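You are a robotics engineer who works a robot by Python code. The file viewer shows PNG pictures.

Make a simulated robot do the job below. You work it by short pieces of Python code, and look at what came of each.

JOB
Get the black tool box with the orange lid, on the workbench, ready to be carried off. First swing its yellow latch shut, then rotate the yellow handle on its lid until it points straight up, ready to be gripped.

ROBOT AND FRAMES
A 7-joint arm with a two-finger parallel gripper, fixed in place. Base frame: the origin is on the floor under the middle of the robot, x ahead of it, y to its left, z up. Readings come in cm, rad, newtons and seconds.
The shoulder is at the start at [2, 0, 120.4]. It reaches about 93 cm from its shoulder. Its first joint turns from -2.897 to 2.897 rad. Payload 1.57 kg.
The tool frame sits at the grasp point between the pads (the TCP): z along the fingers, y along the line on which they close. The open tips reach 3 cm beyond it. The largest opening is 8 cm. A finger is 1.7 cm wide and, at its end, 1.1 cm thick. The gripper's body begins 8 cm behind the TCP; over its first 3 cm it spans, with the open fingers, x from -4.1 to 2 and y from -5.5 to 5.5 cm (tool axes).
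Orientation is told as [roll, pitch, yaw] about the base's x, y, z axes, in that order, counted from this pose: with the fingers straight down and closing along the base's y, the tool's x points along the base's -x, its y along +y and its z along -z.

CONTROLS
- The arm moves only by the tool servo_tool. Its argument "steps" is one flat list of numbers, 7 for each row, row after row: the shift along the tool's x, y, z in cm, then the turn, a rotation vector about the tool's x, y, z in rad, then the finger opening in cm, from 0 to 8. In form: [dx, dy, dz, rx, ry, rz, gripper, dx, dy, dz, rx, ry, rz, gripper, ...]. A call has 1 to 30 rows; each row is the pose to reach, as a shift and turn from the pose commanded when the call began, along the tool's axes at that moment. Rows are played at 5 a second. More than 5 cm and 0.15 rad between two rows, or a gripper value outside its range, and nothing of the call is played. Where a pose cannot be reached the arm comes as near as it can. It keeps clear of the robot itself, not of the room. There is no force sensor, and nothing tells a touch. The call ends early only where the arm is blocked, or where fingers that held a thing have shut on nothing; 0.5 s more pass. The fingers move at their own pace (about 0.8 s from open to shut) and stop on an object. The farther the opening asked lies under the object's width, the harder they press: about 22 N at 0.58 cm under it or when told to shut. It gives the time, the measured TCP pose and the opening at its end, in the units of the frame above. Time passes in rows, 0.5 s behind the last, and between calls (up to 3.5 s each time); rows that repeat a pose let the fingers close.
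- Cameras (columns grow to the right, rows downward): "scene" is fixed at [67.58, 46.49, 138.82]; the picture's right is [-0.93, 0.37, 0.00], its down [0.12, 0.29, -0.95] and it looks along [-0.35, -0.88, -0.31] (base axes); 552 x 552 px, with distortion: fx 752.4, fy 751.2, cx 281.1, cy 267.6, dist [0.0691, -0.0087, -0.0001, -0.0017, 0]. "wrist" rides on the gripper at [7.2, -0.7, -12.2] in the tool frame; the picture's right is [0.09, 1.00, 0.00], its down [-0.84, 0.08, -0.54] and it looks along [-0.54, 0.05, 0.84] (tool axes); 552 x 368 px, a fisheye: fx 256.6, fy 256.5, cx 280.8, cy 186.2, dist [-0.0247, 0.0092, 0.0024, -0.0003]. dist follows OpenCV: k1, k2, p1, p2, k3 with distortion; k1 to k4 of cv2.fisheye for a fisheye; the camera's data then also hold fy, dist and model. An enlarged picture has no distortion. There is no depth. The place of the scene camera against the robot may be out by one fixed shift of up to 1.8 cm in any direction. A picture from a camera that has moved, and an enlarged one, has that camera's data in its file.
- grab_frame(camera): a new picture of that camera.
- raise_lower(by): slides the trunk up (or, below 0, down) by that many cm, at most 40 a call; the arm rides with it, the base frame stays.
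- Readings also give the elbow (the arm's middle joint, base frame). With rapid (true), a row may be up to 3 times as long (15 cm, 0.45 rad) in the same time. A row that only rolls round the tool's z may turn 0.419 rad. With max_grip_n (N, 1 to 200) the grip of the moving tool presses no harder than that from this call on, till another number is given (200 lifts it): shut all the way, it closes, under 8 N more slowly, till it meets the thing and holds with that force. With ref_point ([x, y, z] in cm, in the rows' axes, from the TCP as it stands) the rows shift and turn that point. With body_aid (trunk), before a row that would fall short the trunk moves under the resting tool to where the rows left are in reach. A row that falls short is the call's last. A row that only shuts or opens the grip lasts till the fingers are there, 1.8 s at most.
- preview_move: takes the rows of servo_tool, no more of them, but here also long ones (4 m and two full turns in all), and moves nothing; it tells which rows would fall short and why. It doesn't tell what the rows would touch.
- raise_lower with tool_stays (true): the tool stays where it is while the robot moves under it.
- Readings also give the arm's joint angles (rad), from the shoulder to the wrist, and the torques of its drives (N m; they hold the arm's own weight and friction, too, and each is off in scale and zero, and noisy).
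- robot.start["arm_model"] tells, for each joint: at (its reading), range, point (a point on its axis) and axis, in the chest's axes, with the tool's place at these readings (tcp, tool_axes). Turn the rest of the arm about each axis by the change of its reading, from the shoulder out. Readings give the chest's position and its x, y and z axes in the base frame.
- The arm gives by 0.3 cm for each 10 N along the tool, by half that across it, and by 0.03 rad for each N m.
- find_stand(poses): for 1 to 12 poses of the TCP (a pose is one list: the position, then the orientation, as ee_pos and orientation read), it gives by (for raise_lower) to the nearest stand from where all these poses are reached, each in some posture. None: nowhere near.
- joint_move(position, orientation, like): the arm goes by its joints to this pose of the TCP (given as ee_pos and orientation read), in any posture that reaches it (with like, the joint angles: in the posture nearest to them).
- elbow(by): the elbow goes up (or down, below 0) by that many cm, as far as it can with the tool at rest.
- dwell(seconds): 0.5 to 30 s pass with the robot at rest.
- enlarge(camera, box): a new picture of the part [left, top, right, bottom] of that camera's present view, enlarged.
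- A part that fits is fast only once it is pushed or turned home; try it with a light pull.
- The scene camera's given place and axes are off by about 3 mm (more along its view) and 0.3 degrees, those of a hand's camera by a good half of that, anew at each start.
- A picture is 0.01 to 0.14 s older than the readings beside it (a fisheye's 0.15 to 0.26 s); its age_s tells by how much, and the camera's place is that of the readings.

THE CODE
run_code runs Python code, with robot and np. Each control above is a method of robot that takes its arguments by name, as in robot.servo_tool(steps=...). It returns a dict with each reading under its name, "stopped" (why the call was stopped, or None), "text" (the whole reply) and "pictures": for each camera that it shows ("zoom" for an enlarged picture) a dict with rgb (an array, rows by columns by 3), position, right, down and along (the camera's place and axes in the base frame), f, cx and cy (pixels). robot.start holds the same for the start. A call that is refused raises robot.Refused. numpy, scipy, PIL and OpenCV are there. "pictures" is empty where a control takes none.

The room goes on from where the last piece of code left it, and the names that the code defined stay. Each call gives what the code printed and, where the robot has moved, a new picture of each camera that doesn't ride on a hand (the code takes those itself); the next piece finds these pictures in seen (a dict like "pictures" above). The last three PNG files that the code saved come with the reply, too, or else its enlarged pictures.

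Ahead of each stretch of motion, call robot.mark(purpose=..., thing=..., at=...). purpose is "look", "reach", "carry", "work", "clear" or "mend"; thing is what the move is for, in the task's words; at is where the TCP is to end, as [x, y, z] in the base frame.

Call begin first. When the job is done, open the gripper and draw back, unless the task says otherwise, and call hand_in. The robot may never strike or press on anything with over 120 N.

Request:
begin()

```text
The code runs in /workdir/runs/start0.
t: 0.0
ee_pos: [38.03, -4.33, 119.9]
orientation: [0.0, 0.0, 0.0]
width: 7.99
joint angles: [0.038, 0.045, -0.082, 2.042, 0.003, 1.054, -0.122]
joint torques: [0.42, -8.63, 0.09, -5.91, -0.09, -0.03, -0.02]
elbow: [6.91, -0.39, 156.28]
trunk travel left (down, up): [-38.4, 9.6]
chest position: [0.02, -0.06, 120.49]
chest axes: [[1.0, 0.0, 0.0], [0.0, 1.0, 0.0], [0.0, 0.0, 1.0]]
at 0 s; pictures: scene
```

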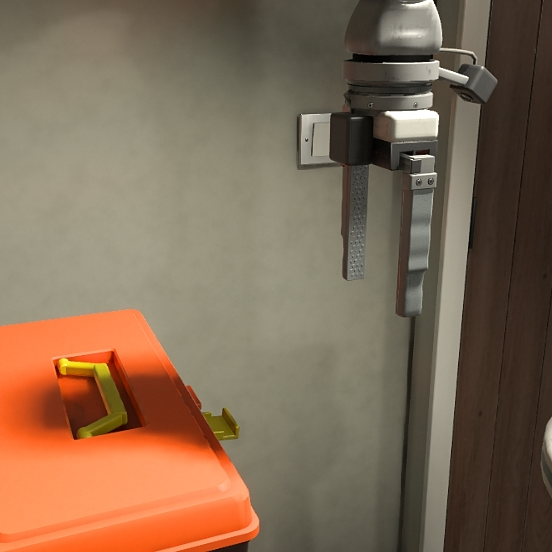

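```python
from PIL import Image
print(robot.start.keys())
print(robot.start['arm_model'])
r=robot.grab_frame(camera='wrist')
w0=r['pictures']['wrist']
print({k:v for k,v in w0.items() if k!='rgb'})
Image.fromarray(w0['rgb']).resize((1104,736),Image.LANCZOS).save('w0.png')
r=robot.enlarge(camera='scene',box=[30,320,170,460]); z1=r['pictures']['zoom']
print({k:v for k,v in z1.items() if k!='rgb'}, z1['rgb'].shape)
Image.fromarray(z1['rgb']).save('z1.png')
r=robot.enlarge(camera='scene',box=[165,365,265,465]); z2=r['pictures']['zoom']
Image.fromarray(z2['rgb']).save('z2.png')
s0=robot.start['pictures']['scene']
print({k:v for k,v in s0.items() if k!='rgb'})
```

```text
dict_keys(['stopped', 'text', 't', 'ee_pos', 'orientation', 'width', 'joint angles', 'joint torques', 'elbow', 'trunk travel left (down, up)', 'chest position', 'chest axes', 'pictures', 'arm_model'])
{'at': [0.03875, 0.04538, -0.08186, 2.04221, 0.00436, 1.05418, -0.12252], 'range': [[-2.86234, 2.86234], [-1.46608, 2.05949], [-2.56563, 2.56563], [0.03491, 2.56563], [-2.86234, 2.86234], [-2.00713, 2.00713], [-3.00197, 3.00197]], 'point': [[2.0, 0.0, -14.0], [2.0, 0.0, 0.0], [2.49, -0.02, 10.79], [7.02, -0.47, 35.81], [18.09, -1.82, 33.41], [38.04, -4.28, 21.99], [38.04, -4.28, 14.99]], 'axis': [[0.0, 0.0, -1.0], [0.0388, 0.9992, 0.0], [0.0453, -0.0018, 0.999], [0.1203, 0.9927, -0.0037], [0.863, -0.1064, -0.4939], [0.1224, 0.9925, 0.0], [0.0, 0.0, -1.0]], 'slides': [False, False, False, False, False, False, False], 'tcp': [38.04, -4.28, -0.51], 'tool_axes': [[-1.0, 0.0001, 0.0], [0.0001, 1.0, 0.0], [0.0, 0.0, -1.0]]}
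{'position': array([ 30.81,  -4.9 , 132.06]), 'right': array([-9.110e-02,  9.959e-01,  7.000e-04]), 'down': array([0.8377, 0.0762, 0.5408]), 'along': array([ 0.5385,  0.0499, -0.8412]), 'f': 256.6, 'cx': 280.8, 'cy': 186.2, 'fy': 256.5, 'dist': array([-0.0247,  0.0092,  0.0024, -0.0003]), 'model': 'fisheye', 'age_s': 0.205}
{'position': array([ 67.58,  46.49, 138.82]), 'right': array([-0.9292,  0.3695,  0.    ]), 'down': array([ 0.1153,  0.2898, -0.9501]), 'along': array([-0.3511, -0.8829, -0.3119]), 'f': 2977.1, 'cx': 986.3, 'cy': -205.8, 'age_s': 0.065} (552, 552, 3)
{'position': array([ 67.58,  46.49, 138.82]), 'right': array([-0.9292,  0.3695,  0.    ]), 'down': array([ 0.1153,  0.2898, -0.9501]), 'along': array([-0.3511, -0.8829, -0.3119]), 'f': 752.4, 'cx': 281.1, 'cy': 267.6, 'fy': 751.2, 'dist': array([ 0.0691, -0.0087, -0.0001, -0.0017,  0.    ]), 'model': 'radial', 'age_s': 0.065}
at 0 s; pictures: w0.png, z1.png, z2.png
```

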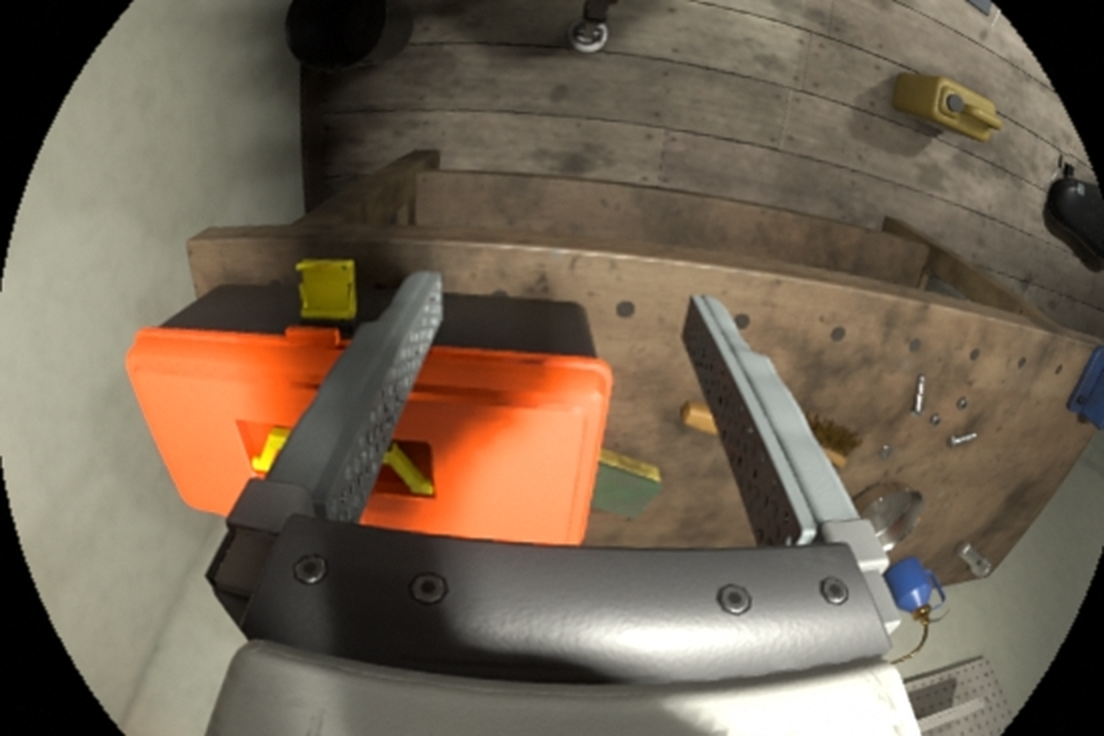

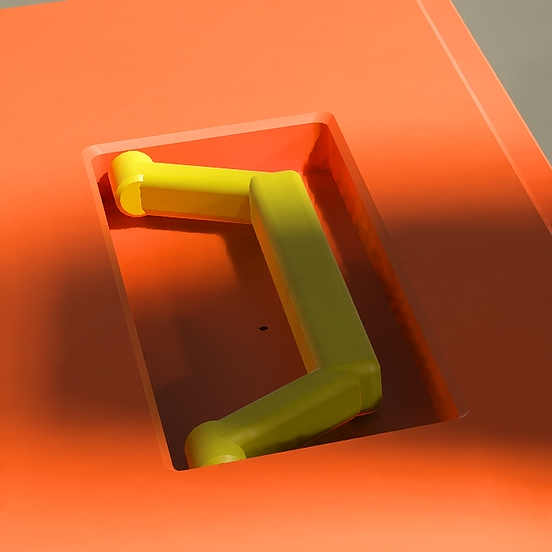

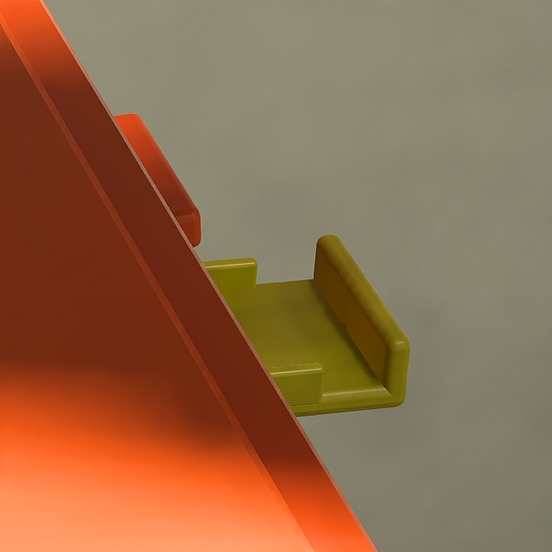

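```python
r=robot.enlarge(camera='wrist',box=[125,115,195,185]); wz1=r['pictures']['zoom']
print({k:v for k,v in wz1.items() if k!='rgb'}, wz1['rgb'].shape)
Image.fromarray(wz1['rgb']).save('wz1.png')
r=robot.enlarge(camera='wrist',box=[105,170,235,280]); wz2=r['pictures']['zoom']
print({k:v for k,v in wz2.items() if k!='rgb'}, wz2['rgb'].shape)
Image.fromarray(wz2['rgb']).save('wz2.png')
r=robot.enlarge(camera='scene',box=[0,276,276,552]); z3=r['pictures']['zoom']
Image.fromarray(z3['rgb']).resize((1104,1104),Image.LANCZOS).save('z3.png')
```

```text
{'position': array([ 30.81,  -4.9 , 132.06]), 'right': array([-9.110e-02,  9.959e-01,  7.000e-04]), 'down': array([0.8377, 0.0762, 0.5408]), 'along': array([ 0.5385,  0.0499, -0.8412]), 'f': 1460.8, 'cx': 1060.9, 'cy': 521.7, 'age_s': 0.205} (552, 552, 3)
{'position': array([ 30.81,  -4.9 , 132.06]), 'right': array([-9.110e-02,  9.959e-01,  7.000e-04]), 'down': array([0.8377, 0.0762, 0.5408]), 'along': array([ 0.5385,  0.0499, -0.8412]), 'f': 787.3, 'cx': 694.3, 'cy': 120.4, 'age_s': 0.205} (552, 552, 3)
at 0 s; pictures: wz1.png, wz2.png, z3.png
```

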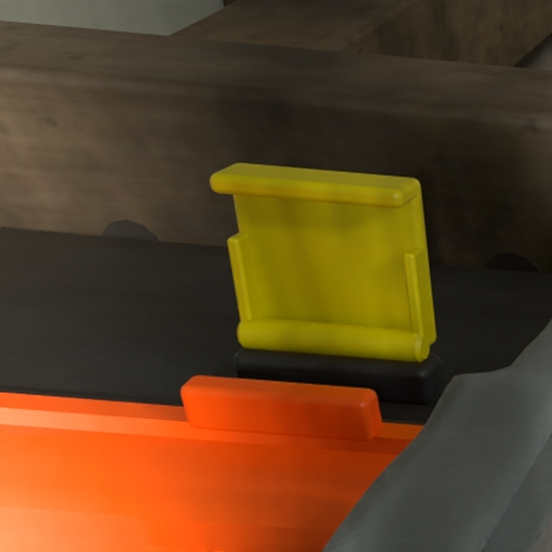

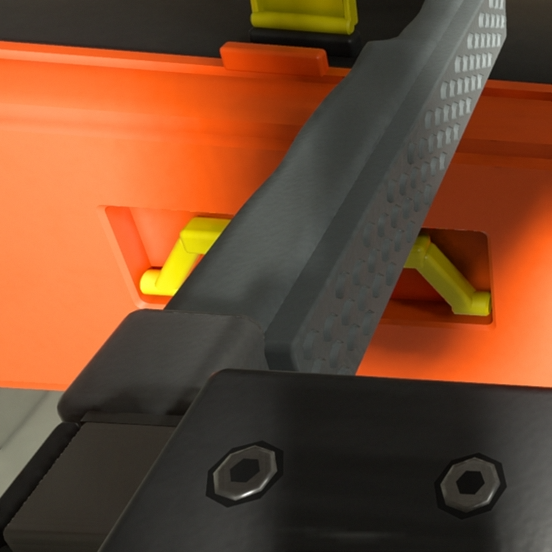

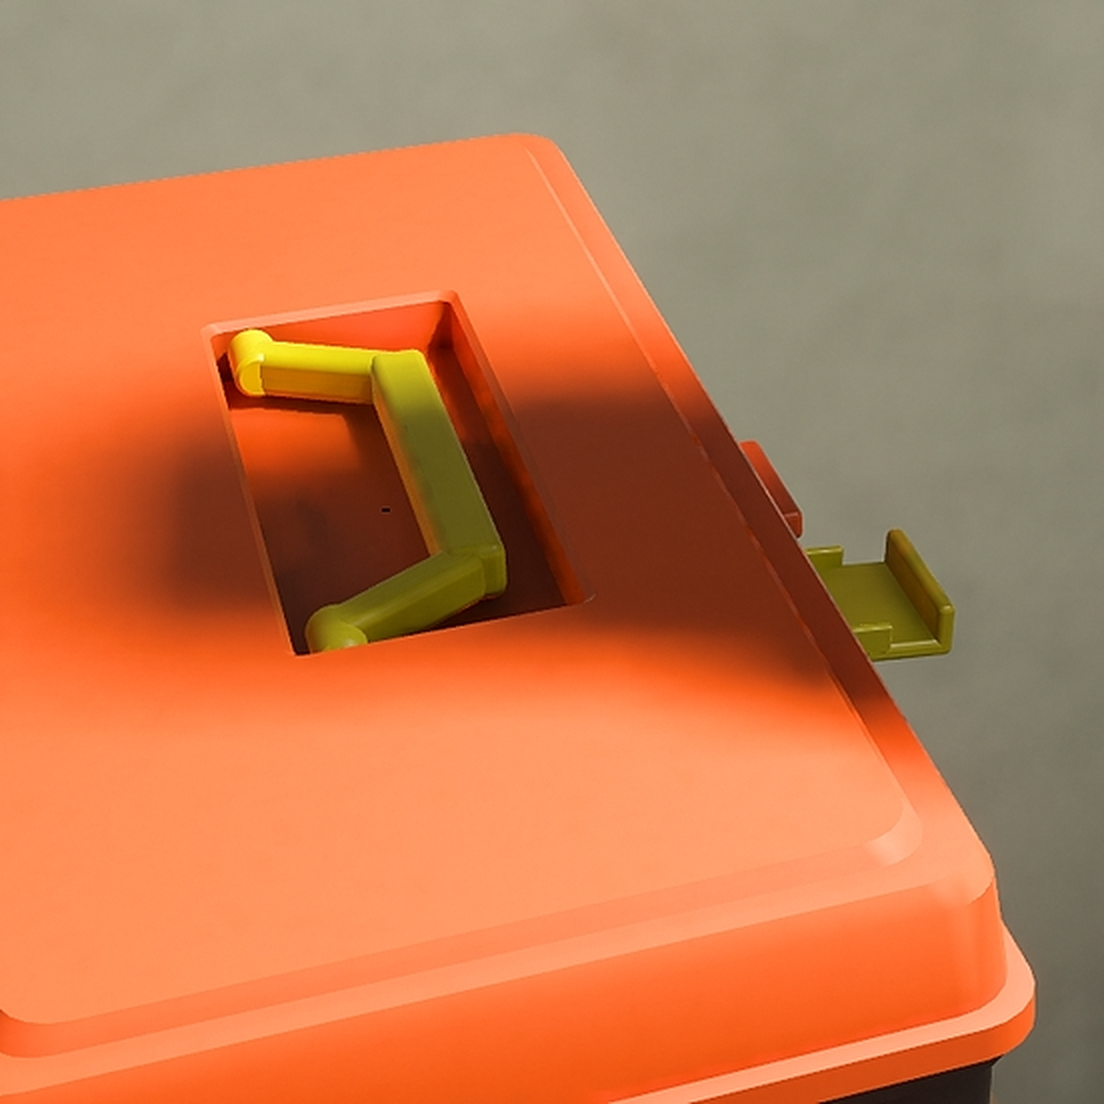

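```python
import cv2
def ray(p,u,v):
    if 'model' in p and p.get('model')=='fisheye':
        K=np.array([[p['f'],0,p['cx']],[0,p['fy'],p['cy']],[0,0,1]])
        x,y=cv2.fisheye.undistortPoints(np.array([[[u,v]]],float),K,np.array(p['dist']))[0,0]
    elif 'dist' in p:
        K=np.array([[p['f'],0,p['cx']],[0,p['fy'],p['cy']],[0,0,1]])
        x,y=cv2.undistortPoints(np.array([[[u,v]]],float),K,np.array(p['dist']))[0,0]
    else:
        x=(u-p['cx'])/p['f']; y=(v-p['cy'])/p['f']
    d=np.array(p['along'])+x*np.array(p['right'])+y*np.array(p['down'])
    return np.array(p['position'],float),d/np.linalg.norm(d)
def proj(p,P,sh=np.zeros(3)):
    P=np.atleast_2d(np.array(P,float))-np.array(p['position'])-sh
    c=np.stack([P@p['right'],P@p['down'],P@p['along']],1)
    if p.get('model')=='fisheye':
        K=np.array([[p['f'],0,p['cx']],[0,p['fy'],p['cy']],[0,0,1]])
        return cv2.fisheye.projectPoints(c[None],np.zeros(3),np.zeros(3),K,np.array(p['dist']))[0][0]
    if 'dist' in p:
        K=np.array([[p['f'],0,p['cx']],[0,p['fy'],p['cy']],[0,0,1]])
        return cv2.projectPoints(c,np.zeros(3),np.zeros(3),K,np.array(p['dist']))[0][:,0]
    return np.stack([p['f']*c[:,0]/c[:,2]+p['cx'],p['f']*c[:,1]/c[:,2]+p['cy']],1)
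def tri(rays):
    A=np.zeros((3,3));b=np.zeros(3)
    for o,d in rays:
        M=np.eye(3)-np.outer(d,d);A+=M;b+=M@o
    P=np.linalg.solve(A,b)
    return P,[np.round((np.eye(3)-np.outer(d,d))@(P-o),2) for o,d in rays]
np.set_printoptions(precision=3,suppress=True)
pairs={'lip top -y':((z2,328,237),(wz1,214,181)),
'lip top +y':((z2,399,343),(wz1,407,195)),
'lug top outer -y':((z2,136,114),(wz1,192,376)),
'lug top outer +y':((z2,199,214),(wz1,368,393)),
'rib -y':((z2,255,260),(wz1,232,238)),
'rib +y':((z2,321,367),(wz1,411,253)),
'rec front -y':((z1,331,113),(wz2,102,205)),
'rec front +y':((z1,468,417),(wz2,490,231)),
'rec back +y':((z1,170,472),(wz2,494,325)),
'piv -y':((z1,131,160),(wz2,148,282)),
}
for k,(a,b) in pairs.items():
    print(k,*tri([ray(*a),ray(*b)]))
r=robot.enlarge(camera='scene',box=[320,200,450,330]); z4=r['pictures']['zoom']
im=z4['rgb'].copy()
tcp=np.array(robot.start['ee_pos'])
for sy in(-1,1):
  for yy in (4,5.1):
    for xx in(-.85,.85):
        u,v=proj(z4,tcp+[xx,sy*yy,-3])[0]; print(sy,yy,xx,u,v)
        cv2.circle(im,(int(round(u)),int(round(v))),2,(255,0,0),-1)
Image.fromarray(im).resize((1104,1104),Image.LANCZOS).save('z4.png')
r=robot.enlarge(camera='scene',box=[290,0,552,330]); z5=r['pictures']['zoom']
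Image.fromarray(z5['rgb']).resize((z5['rgb'].shape[1]*2,z5['rgb'].shape[0]*2),Image.LANCZOS).save('z5.png')
```

```text
lip top -y [ 45.44  -24.812  97.621] [array([-0.4 ,  0.32, -0.34]), array([ 0.4 , -0.32,  0.34])]
lip top +y [ 45.412 -20.153  97.703] [array([-0.47,  0.36, -0.35]), array([ 0.47, -0.36,  0.35])]
lug top outer -y [ 49.228 -24.671 100.976] [array([-0.47,  0.37, -0.49]), array([ 0.47, -0.37,  0.49])]
lug top outer +y [ 49.212 -20.43  101.014] [array([-0.43,  0.35, -0.41]), array([ 0.43, -0.35,  0.41])]
rib -y [ 46.992 -24.791  97.428] [array([-0.39,  0.31, -0.35]), array([ 0.39, -0.31,  0.35])]
rib +y [ 46.992 -20.334  97.46 ] [array([-0.41,  0.32, -0.32]), array([ 0.41, -0.32,  0.32])]
rec front -y [ 56.24  -30.083 104.282] [array([-0.29,  0.26, -0.48]), array([ 0.29, -0.26,  0.48])]
rec front +y [ 56.179 -12.472 104.295] [array([-0.36,  0.29, -0.39]), array([ 0.36, -0.29,  0.39])]
rec back +y [ 62.695 -12.628 104.174] [array([-0.35,  0.3 , -0.47]), array([ 0.35, -0.3 ,  0.47])]
piv -y [ 61.644 -29.856 103.803] [array([-0.31,  0.28, -0.57]), array([ 0.31, -0.28,  0.57])]
-1 4 -0.85 223.0328788367004 356.24126516559437
-1 4 0.85 149.38865500741971 366.4527751142337
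-1 5.1 -0.85 198.02095960686367 340.02269379996267
-1 5.1 0.85 125.23052638941064 349.9385465102257
1 4 -0.85 429.7729644978614 490.2985041411831
1 4 0.85 349.31738435986347 503.1218355883062
1 5.1 -0.85 462.14591834513215 511.29021843002255
1 5.1 0.85 380.6635292952259 524.5497123705768
at 0 s; pictures: z4.png, z5.png
```

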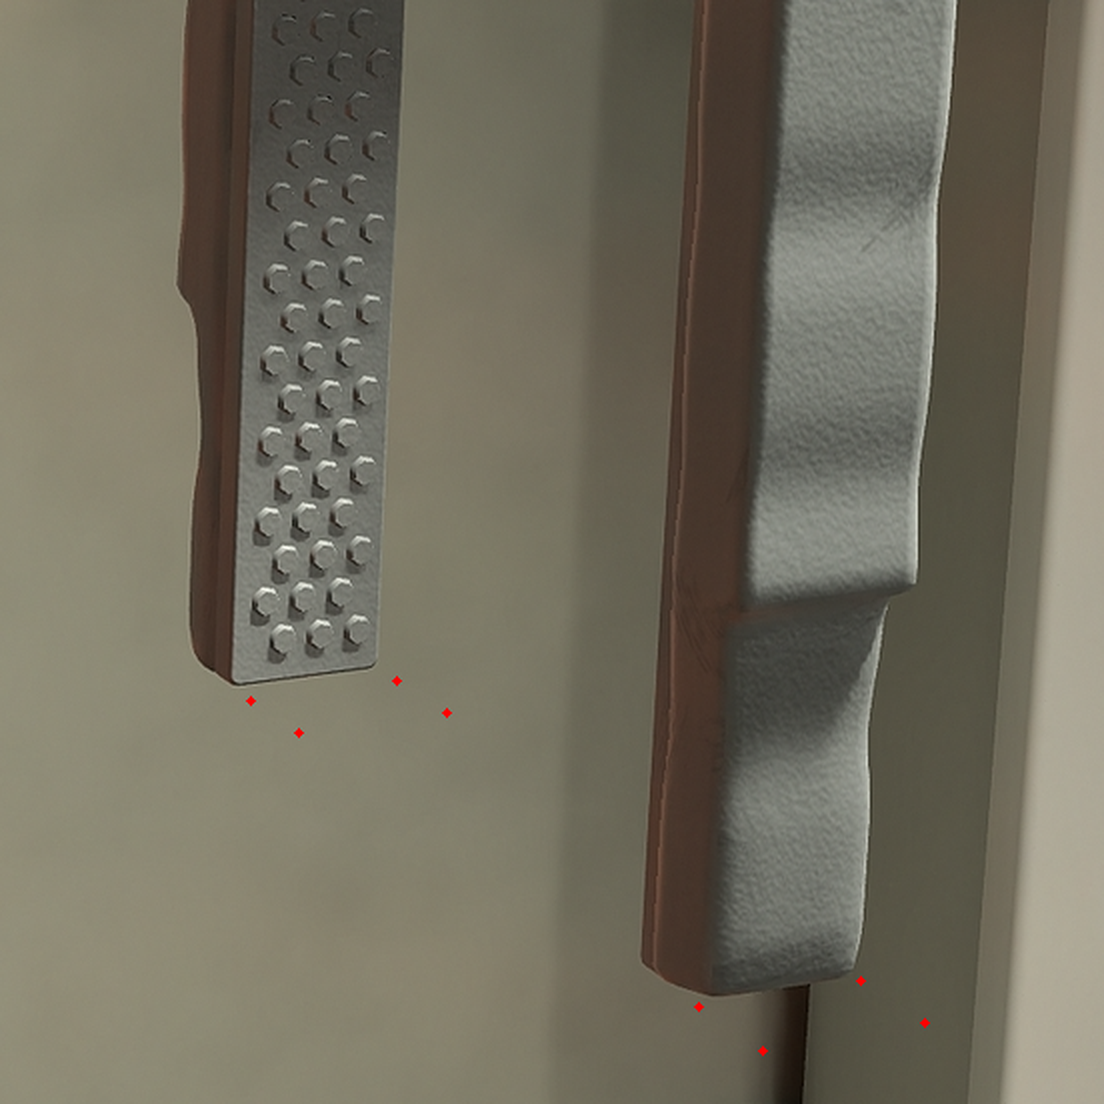

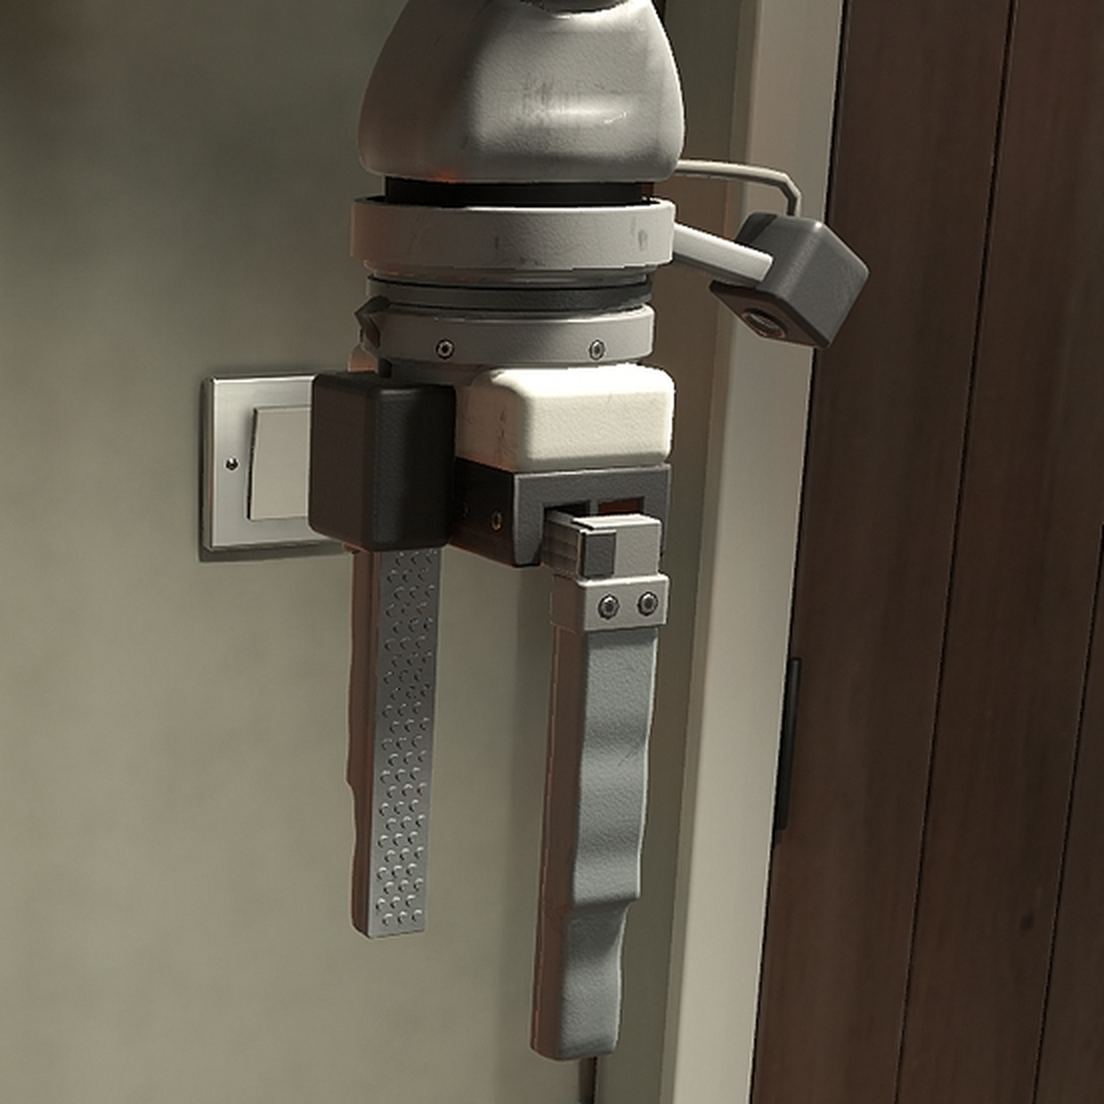

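```python
from scipy.optimize import least_squares
from scipy.spatial.transform import Rotation as Rot
known=[(z4,234/2,685/2,tcp+[.85,-4,-3]),(z4,377/2,667/2,tcp+[-.85,-4,-3]),(z4,641/2,964/2,tcp+[.85,4,-3]),(z5,764/2,323/2,np.array(w0['position']))]
def adj(p,sh,rv):
    q=dict(p);R=Rot.from_rotvec(rv).as_matrix()
    q['position']=np.array(p['position'])+sh
    for k in('right','down','along'):q[k]=R@np.array(p[k])
    return q
def res(x):
    o=[]
    for i,(p,u,v,P) in enumerate(known):
        oo,d=ray(adj(p,x[:3],x[3:6]),u,v)
        o+=list(np.cross(P-oo,d)/(0.08 if i<3 else .25))
    for k,(a,b) in pairs.items():
        o1,d1=ray(adj(a[0],x[:3],x[3:6]),*a[1:]);o2,d2=ray(adj(b[0],x[6:9],x[9:12]),*b[1:])
        n=np.cross(d1,d2);n/=np.linalg.norm(n);o.append((o1-o2)@n/.1)
    o+=list(x[:3]/1.0)+list(x[3:6]/.004)+list(x[6:9]/.15)+list(x[9:]/.003)
    return np.array(o)
s=least_squares(res,np.zeros(12));X=s.x;print(X,s.fun)
for k,(a,b) in pairs.items():
    print(k,*tri([ray(adj(a[0],X[:3],X[3:6]),*a[1:]),ray(adj(b[0],X[6:9],X[9:]),*b[1:])]))
r=robot.enlarge(camera='wrist',box=[50,100,330,290]); wz3=r['pictures']['zoom']
print(wz3['rgb'].shape)
Image.fromarray(wz3['rgb']).resize((wz3['rgb'].shape[1]*2,wz3['rgb'].shape[0]*2),Image.LANCZOS).save('wz3.png')
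r=robot.enlarge(camera='wrist',box=[190,100,380,220]); wz4=r['pictures']['zoom']
im=wz4['rgb'].copy()
for sy in(-1,1):
  for yy in (4,5.1):
    for xx in(-.85,.85):
        u,v=proj(wz4,tcp+[xx,sy*yy,-3])[0]; print(sy,yy,xx,u,v)
        cv2.circle(im,(int(round(u)),int(round(v))),1,(255,0,0),-1)
Image.fromarray(im).resize((im.shape[1]*2,im.shape[0]*2),Image.LANCZOS).save('wz4.png')
```

```text
[-1.002 -0.824 -0.818  0.002  0.002 -0.002  0.145 -0.109  0.107 -0.002
 -0.002  0.   ] [ 0.004  0.129 -0.334  0.135 -0.298  0.574  0.414  0.113 -0.788 -0.396
  0.284 -0.032 -0.735  1.123  2.277  0.904 -1.033 -0.46  -1.204 -0.496
  0.159  0.38  -1.002 -0.824 -0.818  0.594  0.454 -0.524  0.966 -0.729
  0.712 -0.576 -0.775  0.029]
lip top -y [ 45.072 -24.41   97.849] [array([ 0.02, -0.02,  0.02]), array([-0.02,  0.02, -0.02])]
lip top +y [ 45.064 -19.837  97.898] [array([-0.04,  0.03, -0.03]), array([ 0.04, -0.03,  0.03])]
lug top outer -y [ 48.778 -24.22  101.213] [array([-0.07,  0.06, -0.07]), array([ 0.07, -0.06,  0.07])]
lug top outer +y [ 48.781 -20.062 101.232] [array([-0.03,  0.02, -0.03]), array([ 0.03, -0.02,  0.03])]
rib -y [ 46.595 -24.37   97.683] [array([ 0.03, -0.03,  0.03]), array([-0.03,  0.03, -0.03])]
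rib +y [ 46.613 -19.996  97.689] [array([ 0.02, -0.01,  0.01]), array([-0.02,  0.01, -0.01])]
rec front -y [ 55.579 -29.407 104.581] [array([ 0.03, -0.03,  0.05]), array([-0.03,  0.03, -0.05])]
rec front +y [ 55.61  -12.203 104.518] [array([ 0.01, -0.01,  0.02]), array([-0.01,  0.01, -0.02])]
rec back +y [ 61.957 -12.348 104.441] [array([-0.  ,  0.  , -0.01]), array([ 0.  , -0.  ,  0.01])]
piv -y [ 60.851 -29.173 104.129] [array([-0.01,  0.01, -0.02]), array([ 0.01, -0.01,  0.02])]
(552, 552, 3)
-1 4 -0.85 92.60840741258872 222.08639177775234
-1 4 0.85 95.57980447955438 286.25206786383774
-1 5.1 -0.85 45.49852782420518 218.07167334407495
-1 5.1 0.85 51.035668340421864 282.66392752236834
1 4 -0.85 425.74547280828335 250.47643499312662
1 4 0.85 411.04685503508244 311.6637190622598
1 5.1 -0.85 470.2885802364542 254.27241231354512
1 5.1 0.85 453.2903436467636 315.0665365549716
at 0 s; pictures: wz3.png, wz4.png
```

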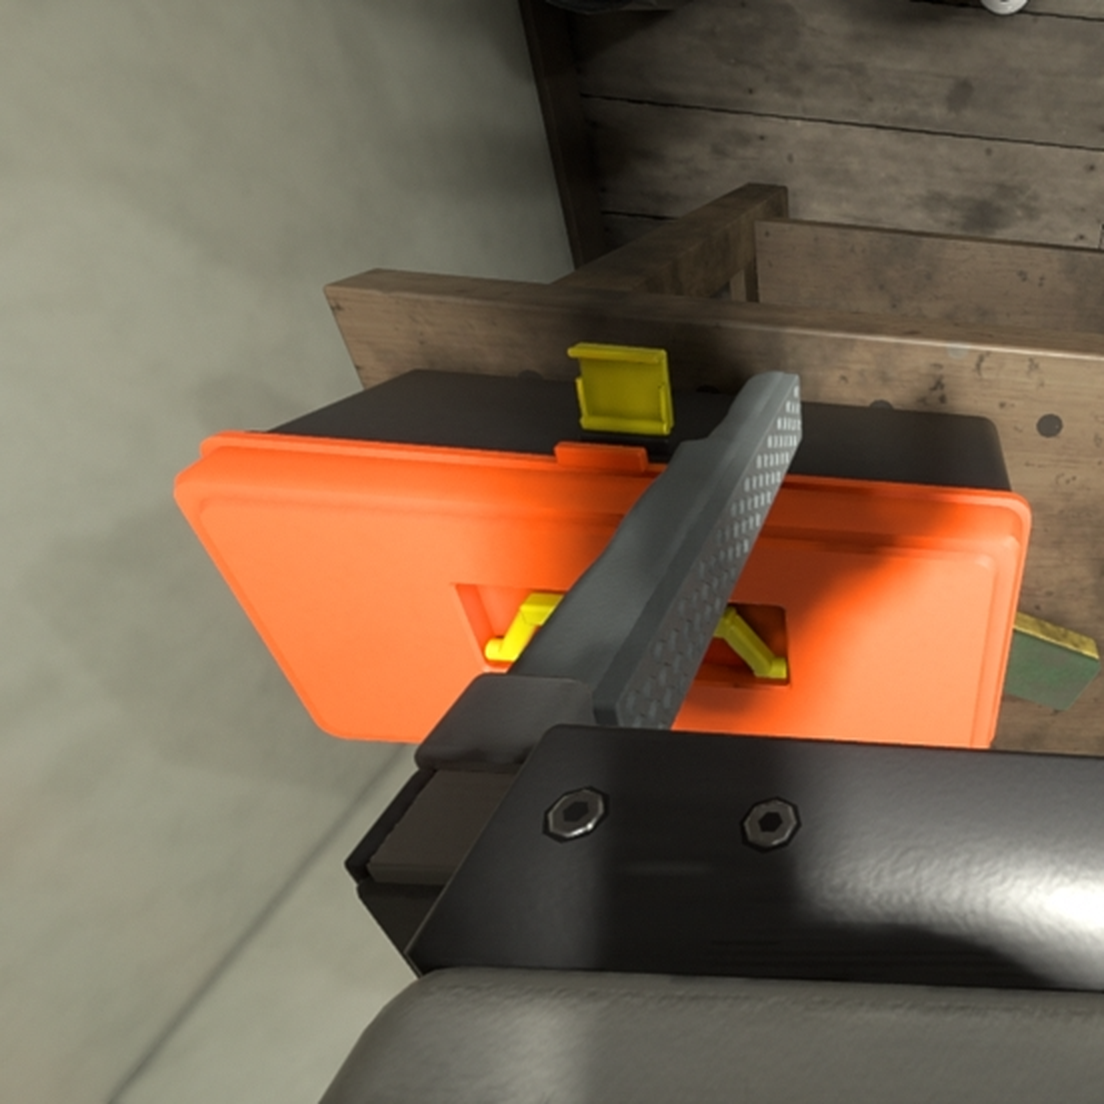

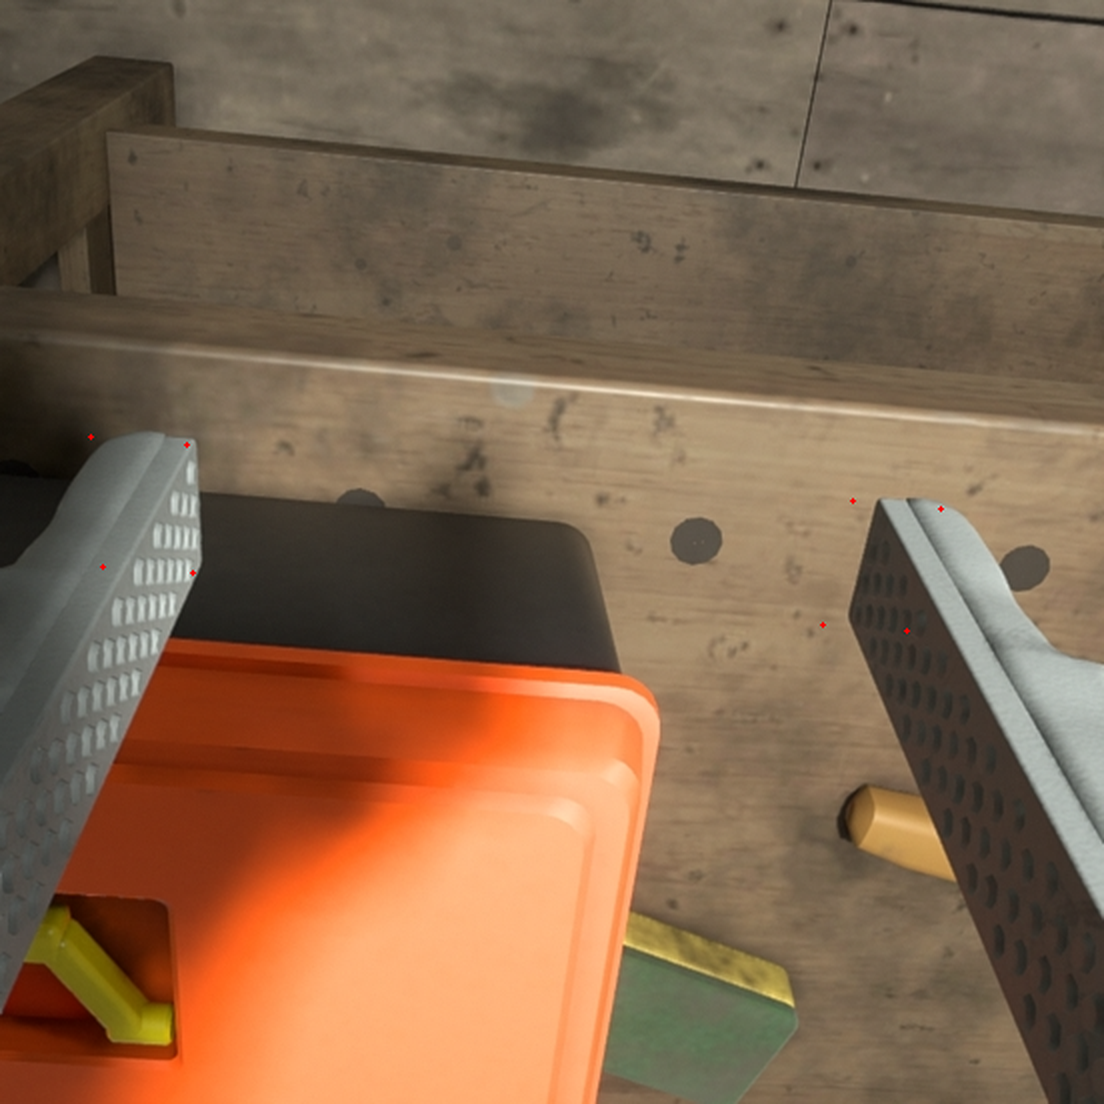

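```python
def up(p,name,k=2,gamma=1.0):
    a=(255*(p['rgb']/255.)**gamma).astype(np.uint8)
    Image.fromarray(a).resize((a.shape[1]*k,a.shape[0]*k),Image.LANCZOS).save(name)
z6=robot.enlarge(camera='scene',box=[45,335,130,420])['pictures']['zoom'];up(z6,'z6.png',gamma=.8)
z7=robot.enlarge(camera='scene',box=[68,370,153,455])['pictures']['zoom'];up(z7,'z7.png',gamma=.6)
wz5=robot.enlarge(camera='wrist',box=[180,210,225,255])['pictures']['zoom']
wz6=robot.enlarge(camera='wrist',box=[110,200,155,245])['pictures']['zoom']
Image.fromarray(np.hstack([wz6['rgb'],wz5['rgb']])).save('wz56.png')
```

```text
at 0 s; pictures: z6.png, z7.png, wz56.png
```

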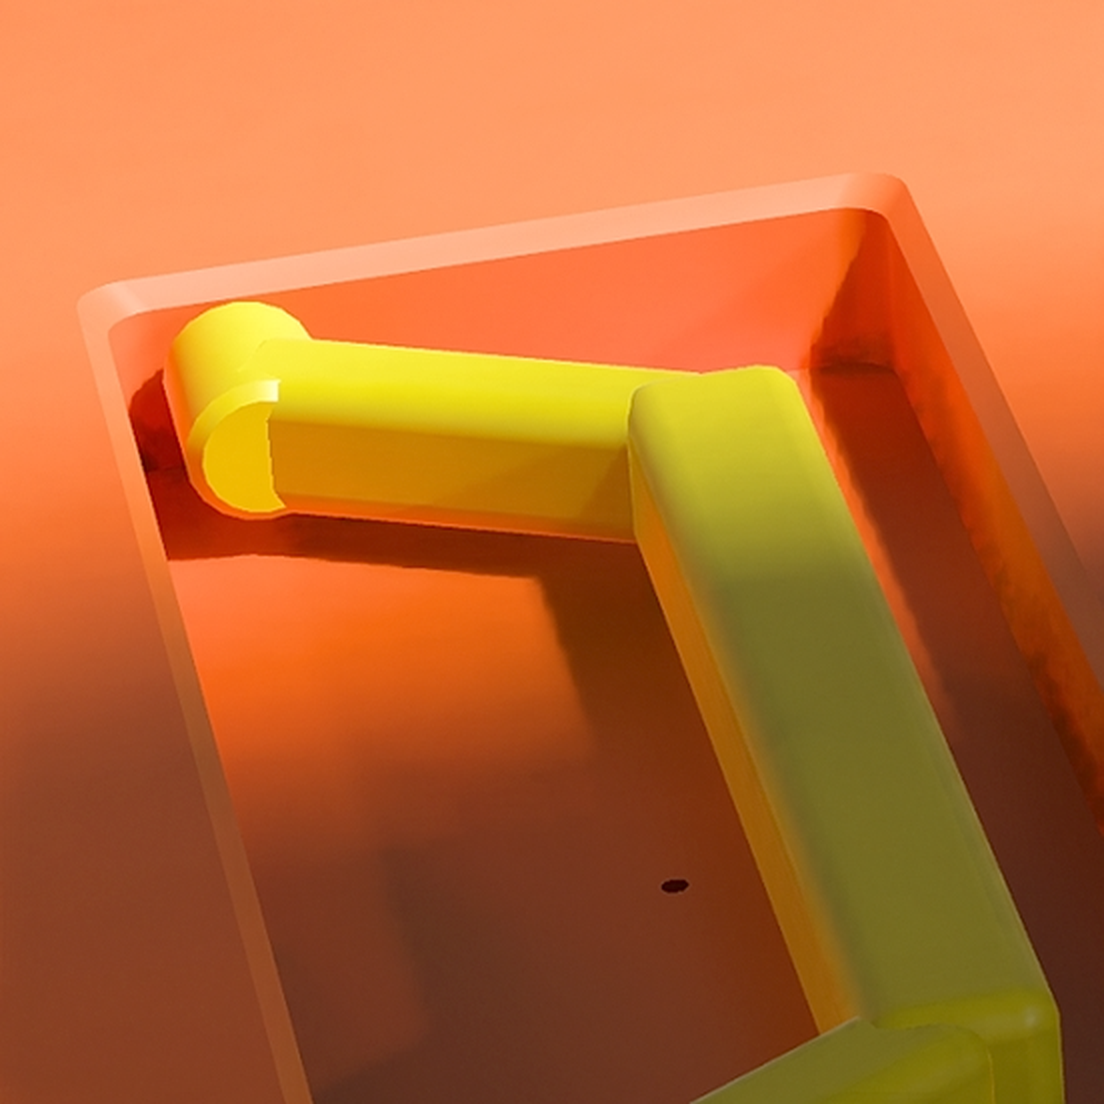

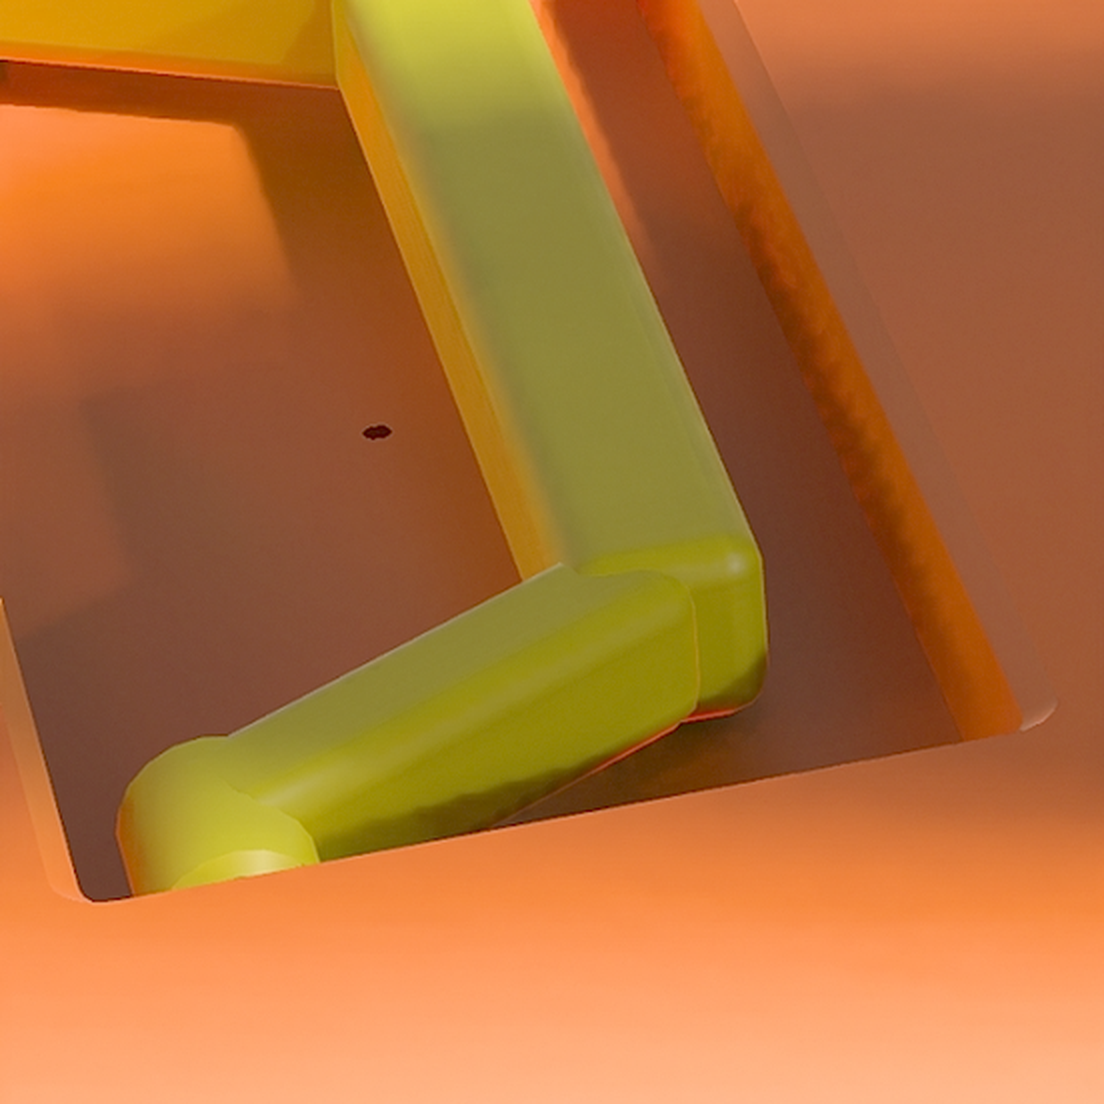

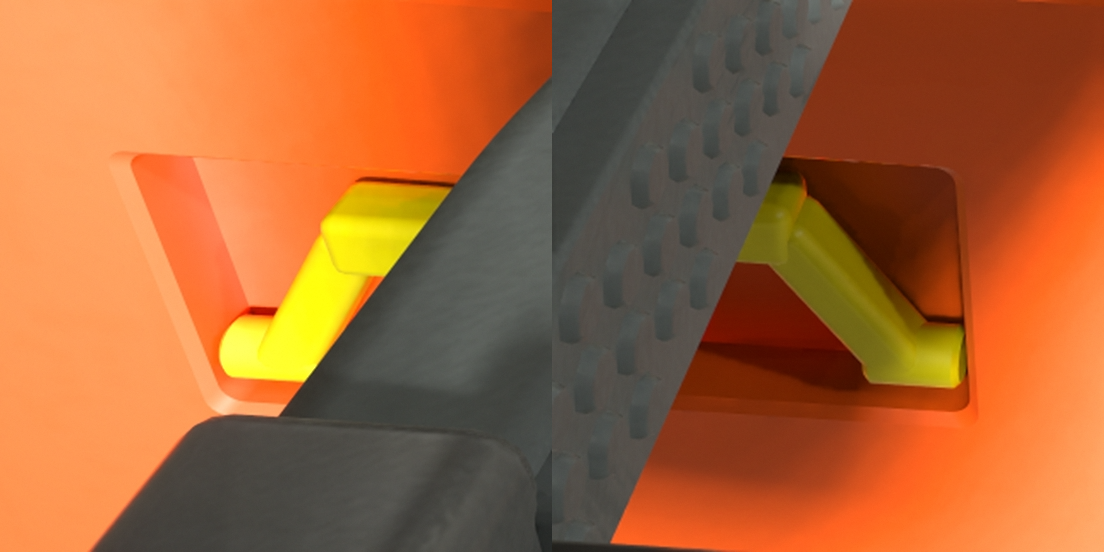

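```python
knownw=[(wz4,196/2,439/2,tcp+[-.85,-4,-3]),(wz4,202/2,562/2,tcp+[.85,-4,-3]),(wz4,879/2,498/2,tcp+[-.85,4,-3]),(wz4,849/2,616/2,tcp+[.85,4,-3])]
pairs['rec front -y']=((z6,900/2,170/2),(wz6,107,151))
pairs['rec front +y']=((z7,1062/2,718/2),(wz5,966-552,167))
pairs['rec back +y']=((z7,58/2,908/2),(wz5,981-552,426))
pairs['rec back -y']=((z6,75/2,287/2),(wz6,212,414))
pairs.pop('piv -y',None)
def res(x):
    o=[]
    for i,(p,u,v,P) in enumerate(known):
        oo,d=ray(adj(p,x[:3],x[3:6]),u,v)
        if i<3:P=P+np.array([0,np.sign(P[1]-tcp[1])*x[12],x[13]])
        o+=list(np.cross(P-oo,d)/(0.05 if i<3 else .25))
    for i,(p,u,v,P) in enumerate(knownw):
        oo,d=ray(adj(p,x[6:9],x[9:12]),u,v)
        P=P+np.array([0,np.sign(P[1]-tcp[1])*x[12],x[13]])
        o+=list(np.cross(P-oo,d)/0.05)
    for k,(a,b) in pairs.items():
        o1,d1=ray(adj(a[0],x[:3],x[3:6]),*a[1:]);o2,d2=ray(adj(b[0],x[6:9],x[9:12]),*b[1:])
        n=np.cross(d1,d2);n/=np.linalg.norm(n);o.append((o1-o2)@n/.1)
    o+=list(x[:3]/1.0)+list(x[3:6]/.004)+list(x[6:9]/.15)+list(x[9:12]/.003)+list(x[12:]/.1)
    return np.array(o)
s=least_squares(res,np.zeros(14));X=s.x;print(X,s.fun)
S=lambda p:adj(p,X[:3],X[3:6]); W0=lambda p:adj(p,X[6:9],X[9:12])
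for k,(a,b) in pairs.items():
    print(k,*tri([ray(S(a[0]),*a[1:]),ray(W0(b[0]),*b[1:])]))
def onp(p,u,v,ax,val):
    o,d=ray(p,u,v);return o+d*(val-o[ax])/d[ax]
print('bar +y front top',tri([ray(S(z7),750/2,540/2),ray(W0(wz5),803-552,195)]))
print('bar -y front top',tri([ray(S(z6),785/2,368/2),ray(W0(wz6),324,220)]))
print('bar -y back top',tri([ray(S(z6),634/2,388/2),ray(W0(wz6),336,270)]))
print('piv +y end top',tri([ray(S(z7),245/2,853/2),ray(W0(wz5),961-552,374)]))
```

```text
[-0.665 -0.38  -0.665  0.003  0.003 -0.003  0.059 -0.191  0.005 -0.003
 -0.002  0.001  0.097 -0.036] [ 0.242  0.206 -0.846  0.423 -0.355  0.319  0.042  0.164 -0.414 -0.815
  0.596 -0.154 -0.329 -0.873  0.055 -0.125  0.444 -0.163  0.149 -0.725
 -0.17   0.119  0.351  0.175 -0.46   1.37   2.819  1.41  -0.726 -0.183
 -1.385  0.297  0.063 -1.096 -0.665 -0.38  -0.665  0.673  0.779 -0.691
  0.391 -1.276  0.031 -0.964 -0.806  0.212  0.972 -0.356]
lip top -y [ 45.084 -24.634  97.596] [array([ 0.01, -0.01,  0.01]), array([-0.01,  0.01, -0.01])]
lip top +y [ 45.073 -20.038  97.637] [array([-0.05,  0.04, -0.03]), array([ 0.05, -0.04,  0.03])]
lug top outer -y [ 48.822 -24.451 100.975] [array([-0.08,  0.07, -0.09]), array([ 0.08, -0.07,  0.09])]
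lug top outer +y [ 48.823 -20.269 100.987] [array([-0.04,  0.04, -0.04]), array([ 0.04, -0.04,  0.04])]
rib -y [ 46.62  -24.6    97.423] [array([ 0.02, -0.02,  0.02]), array([-0.02,  0.02, -0.02])]
rib +y [ 46.636 -20.201  97.42 ] [array([ 0.01, -0.  ,  0.  ]), array([-0.01,  0.  , -0.  ])]
rec front -y [ 55.648 -29.933 104.348] [array([ 0.03, -0.03,  0.05]), array([-0.03,  0.03, -0.05])]
rec front +y [ 55.656 -12.294 104.345] [array([-0.01,  0.01, -0.01]), array([ 0.01, -0.01,  0.01])]
rec back +y [ 62.246 -12.311 104.344] [array([-0.,  0., -0.]), array([ 0., -0.,  0.])]
rec back -y [ 62.261 -29.986 104.37 ] [array([ 0.02, -0.02,  0.05]), array([-0.02,  0.02, -0.05])]
bar +y front top (array([ 57.013, -15.441, 104.164]), [array([-0.13,  0.11, -0.16]), array([ 0.13, -0.11,  0.16])])
bar -y front top (array([ 57.125, -26.658, 104.207]), [array([ 0.01, -0.01,  0.02]), array([-0.01,  0.01, -0.02])])
bar -y back top (array([ 58.313, -26.713, 104.231]), [array([ 0.02, -0.02,  0.04]), array([-0.02,  0.02, -0.04])])
piv +y end top (array([ 60.99 , -12.673, 104.25 ]), [array([-0.02,  0.02, -0.02]), array([ 0.02, -0.02,  0.02])])
at 0 s; pictures: none, as the robot has not moved
```

```python
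for n,(p,u,v,ax,val) in {
'inner front -y corner':(z6,890/2,215/2,2,104.15),
'floor front -y corner':(z6,897/2,372/2,1,-29.7),
'inner back -y':(z6,107/2,325/2,2,104.15),
'floor back':(z6,160/2,470/2,1,-29.7),
'inner front +y':(z7,1022/2,722/2,2,104.15),
'bar end TR':(z7,762/2,540/2,1,-15.6),
'bar end BR':(z7,768/2,705/2,1,-15.6),
'bar end TL':(z7,555/2,572/2,1,-15.6),
'bar far TL':(z6,628/2,385/2,1,-26.7),
'bar far BL':(z6,635/2,540/2,1,-26.7),
'bar far TR':(z6,790/2,362/2,1,-26.7),
'piv inner face c':(z6,262/2,450/2,1,-27.7),
'piv top far':(z6,240/2,302/2,1,-29.5),
'latch outer bottom':(z2,407,405,1,-20.05),
'latch outer top':(z2,409,340,1,-20.05),
'latch lip inner top':(z2,387,343,1,-20.05),
'latch lip inner bottom':(z2,386,391,1,-20.05),
'latch bottom near':(z2,297,417,1,-20.05),
}.items(): print(n,onp(S(p),u,v,ax,val))
for z in (96.6,96.9,97.2):
  print(z,'hinge',onp(W0(wz1),240,335,2,z),onp(W0(wz1),425,348,2,z))
print('hinge y',onp(W0(wz1),238,335,1,-24.63),onp(W0(wz1),427,348,1,-20.04))
print('lug back',onp(W0(wz1),189,425,2,100.98),onp(W0(wz1),181,391,2,100.98),onp(W0(wz1),370,440,2,100.98))
for z in (99.5,100,100.5): print('rim',onp(W0(wz1),100,400,2,z))
for x in (50,50.5,51,52): print('box bottom',onp(W0(wz1),100,235,0,x))
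for z in (82,84,86):print('bench edge',onp(W0(wz1),276,100,2,z))
wz7=robot.enlarge(camera='wrist',box=[138,125,188,175])['pictures']['zoom'];up(wz7,'wz7.png',gamma=.6)
```

```text
inner front -y corner [ 55.805 -29.354 104.15 ]
floor front -y corner [ 55.789 -29.7   102.566]
inner back -y [ 62.049 -29.521 104.15 ]
floor back [ 61.738 -29.7   102.724]
inner front +y [ 55.86  -12.702 104.15 ]
bar end TR [ 57.051 -15.6   104.277]
bar end BR [ 57.086 -15.6   102.984]
bar end TL [ 58.481 -15.6   104.319]
bar far TL [ 58.336 -26.7   104.227]
bar far BL [ 58.379 -26.7   102.874]
bar far TR [ 57.063 -26.7   104.207]
piv inner face c [ 61.087 -27.7   103.693]
piv top far [ 61.007 -29.5   104.185]
latch outer bottom [ 44.988 -20.05   96.322]
latch outer top [ 44.928 -20.05   97.708]
latch lip inner top [ 45.366 -20.05   97.737]
latch lip inner bottom [ 45.402 -20.05   96.715]
latch bottom near [ 47.167 -20.05   96.545]
96.6 hinge [ 49.817 -25.471  96.6  ] [ 49.748 -20.596  96.6  ]
96.9 hinge [ 49.657 -25.299  96.9  ] [ 49.589 -20.465  96.9  ]
97.2 hinge [ 49.497 -25.127  97.2  ] [ 49.429 -20.334  97.2  ]
hinge y [ 48.992 -24.63   98.153] [ 49.13  -20.04   97.753]
lug back [ 50.059 -24.703 100.98 ] [ 49.122 -24.679 100.98 ] [ 50.076 -20.381 100.98 ]
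rim [ 50.443 -27.71   99.5  ]
rim [ 50.143 -27.363 100.   ]
rim [ 49.842 -27.015 100.5  ]
box bottom [ 50.    -32.367  90.667]
box bottom [ 50.5   -33.08   89.586]
box bottom [ 51.    -33.793  88.504]
box bottom [ 52.    -35.219  86.34 ]
bench edge [ 48.39  -30.736  82.   ]
bench edge [ 47.69  -29.712  84.   ]
bench edge [ 46.99  -28.687  86.   ]
at 0 s; pictures: wz7.png
```

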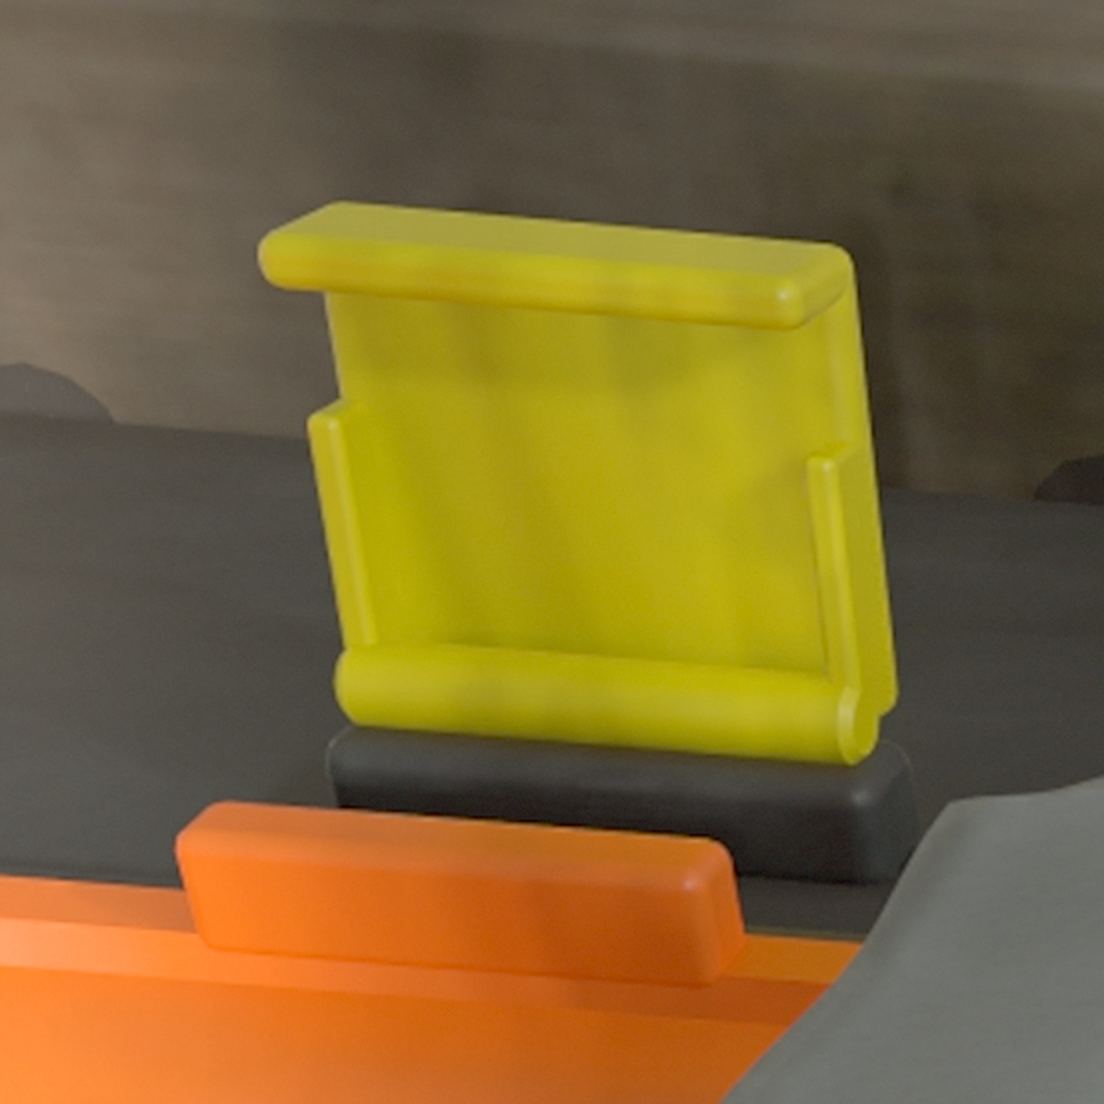

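```python
print('hinge',onp(W0(wz7),858/2,725/2,1,-20.05))
R0=np.diag([-1.,1,-1])
def Rt(th,yaw=0): return Rot.from_euler('y',-th).as_matrix()@Rot.from_euler('z',yaw).as_matrix()@R0
cmd={'p':np.array([38.04,-4.33,119.93]),'R':R0.copy(),'g':8.0}
def rows(poses):
    o=[]
    for p,R,g in poses:
        o+=list(cmd['R'].T@(np.array(p)-cmd['p']))+list(Rot.from_matrix(cmd['R'].T@R).as_rotvec())+[g]
    return [float(v) for v in o]
def go(poses,**kw):
    r=robot.servo_tool(steps=rows(poses),**kw)
    cmd['p'],cmd['R'],cmd['g']=np.array(poses[-1][0],float),poses[-1][1],poses[-1][2]
    print(r['text']);print('cmd',cmd['p'],'stopped',r['stopped'])
    return r
def ease(t): return t*t*(3-2*t)
def line(a,b,n):
    rv=Rot.from_matrix(a[1].T@b[1]).as_rotvec();o=[]
    for i in range(1,n+1):
        s=ease(i/n);o.append((np.array(a[0])+(np.array(b[0])-a[0])*s,a[1]@Rot.from_rotvec(rv*s).as_matrix(),a[2]+(b[2]-a[2])*s))
    return o
cur=lambda:(cmd['p'].copy(),cmd['R'].copy(),cmd['g'])
RL=Rt(np.radians(50));print(RL)
YL=-22.35
def fromC(x,z,R=RL,y=None): return np.array([x,YL if y is None else y,z])-R@np.array([-.85,0,3])
pre=(fromC(43.6,95.2),RL,0.)
path=line(cur(),pre,14)
H=np.array([49.2,97.5])
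def arcC(ph,a=3.3,b=1.0):
    ph=np.radians(ph);return H+a*np.array([-np.cos(ph),np.sin(ph)])+b*np.array([-np.sin(ph),-np.cos(ph)])
print(robot.preview_move(steps=rows(path+[(fromC(*arcC(p)),RL,0) for p in (-20,10,40,70,90)]+[(np.array([46,-22,108]),Rt(.6,.4),2),(np.array([57.7,-21.1,110]),Rt(0,np.pi/2),2),(np.array([57.7,-21.1,106]),Rt(0,np.pi/2),2),(np.array([61,-21.1,110]),Rt(0,np.pi/2),2)]))['text'])
```

```text
hinge [ 49.018 -20.05   97.998]
[[-0.643  0.     0.766]
 [ 0.     1.     0.   ]
 [-0.766  0.    -0.643]]
every row is in reach
at 0 s; pictures: scene
```

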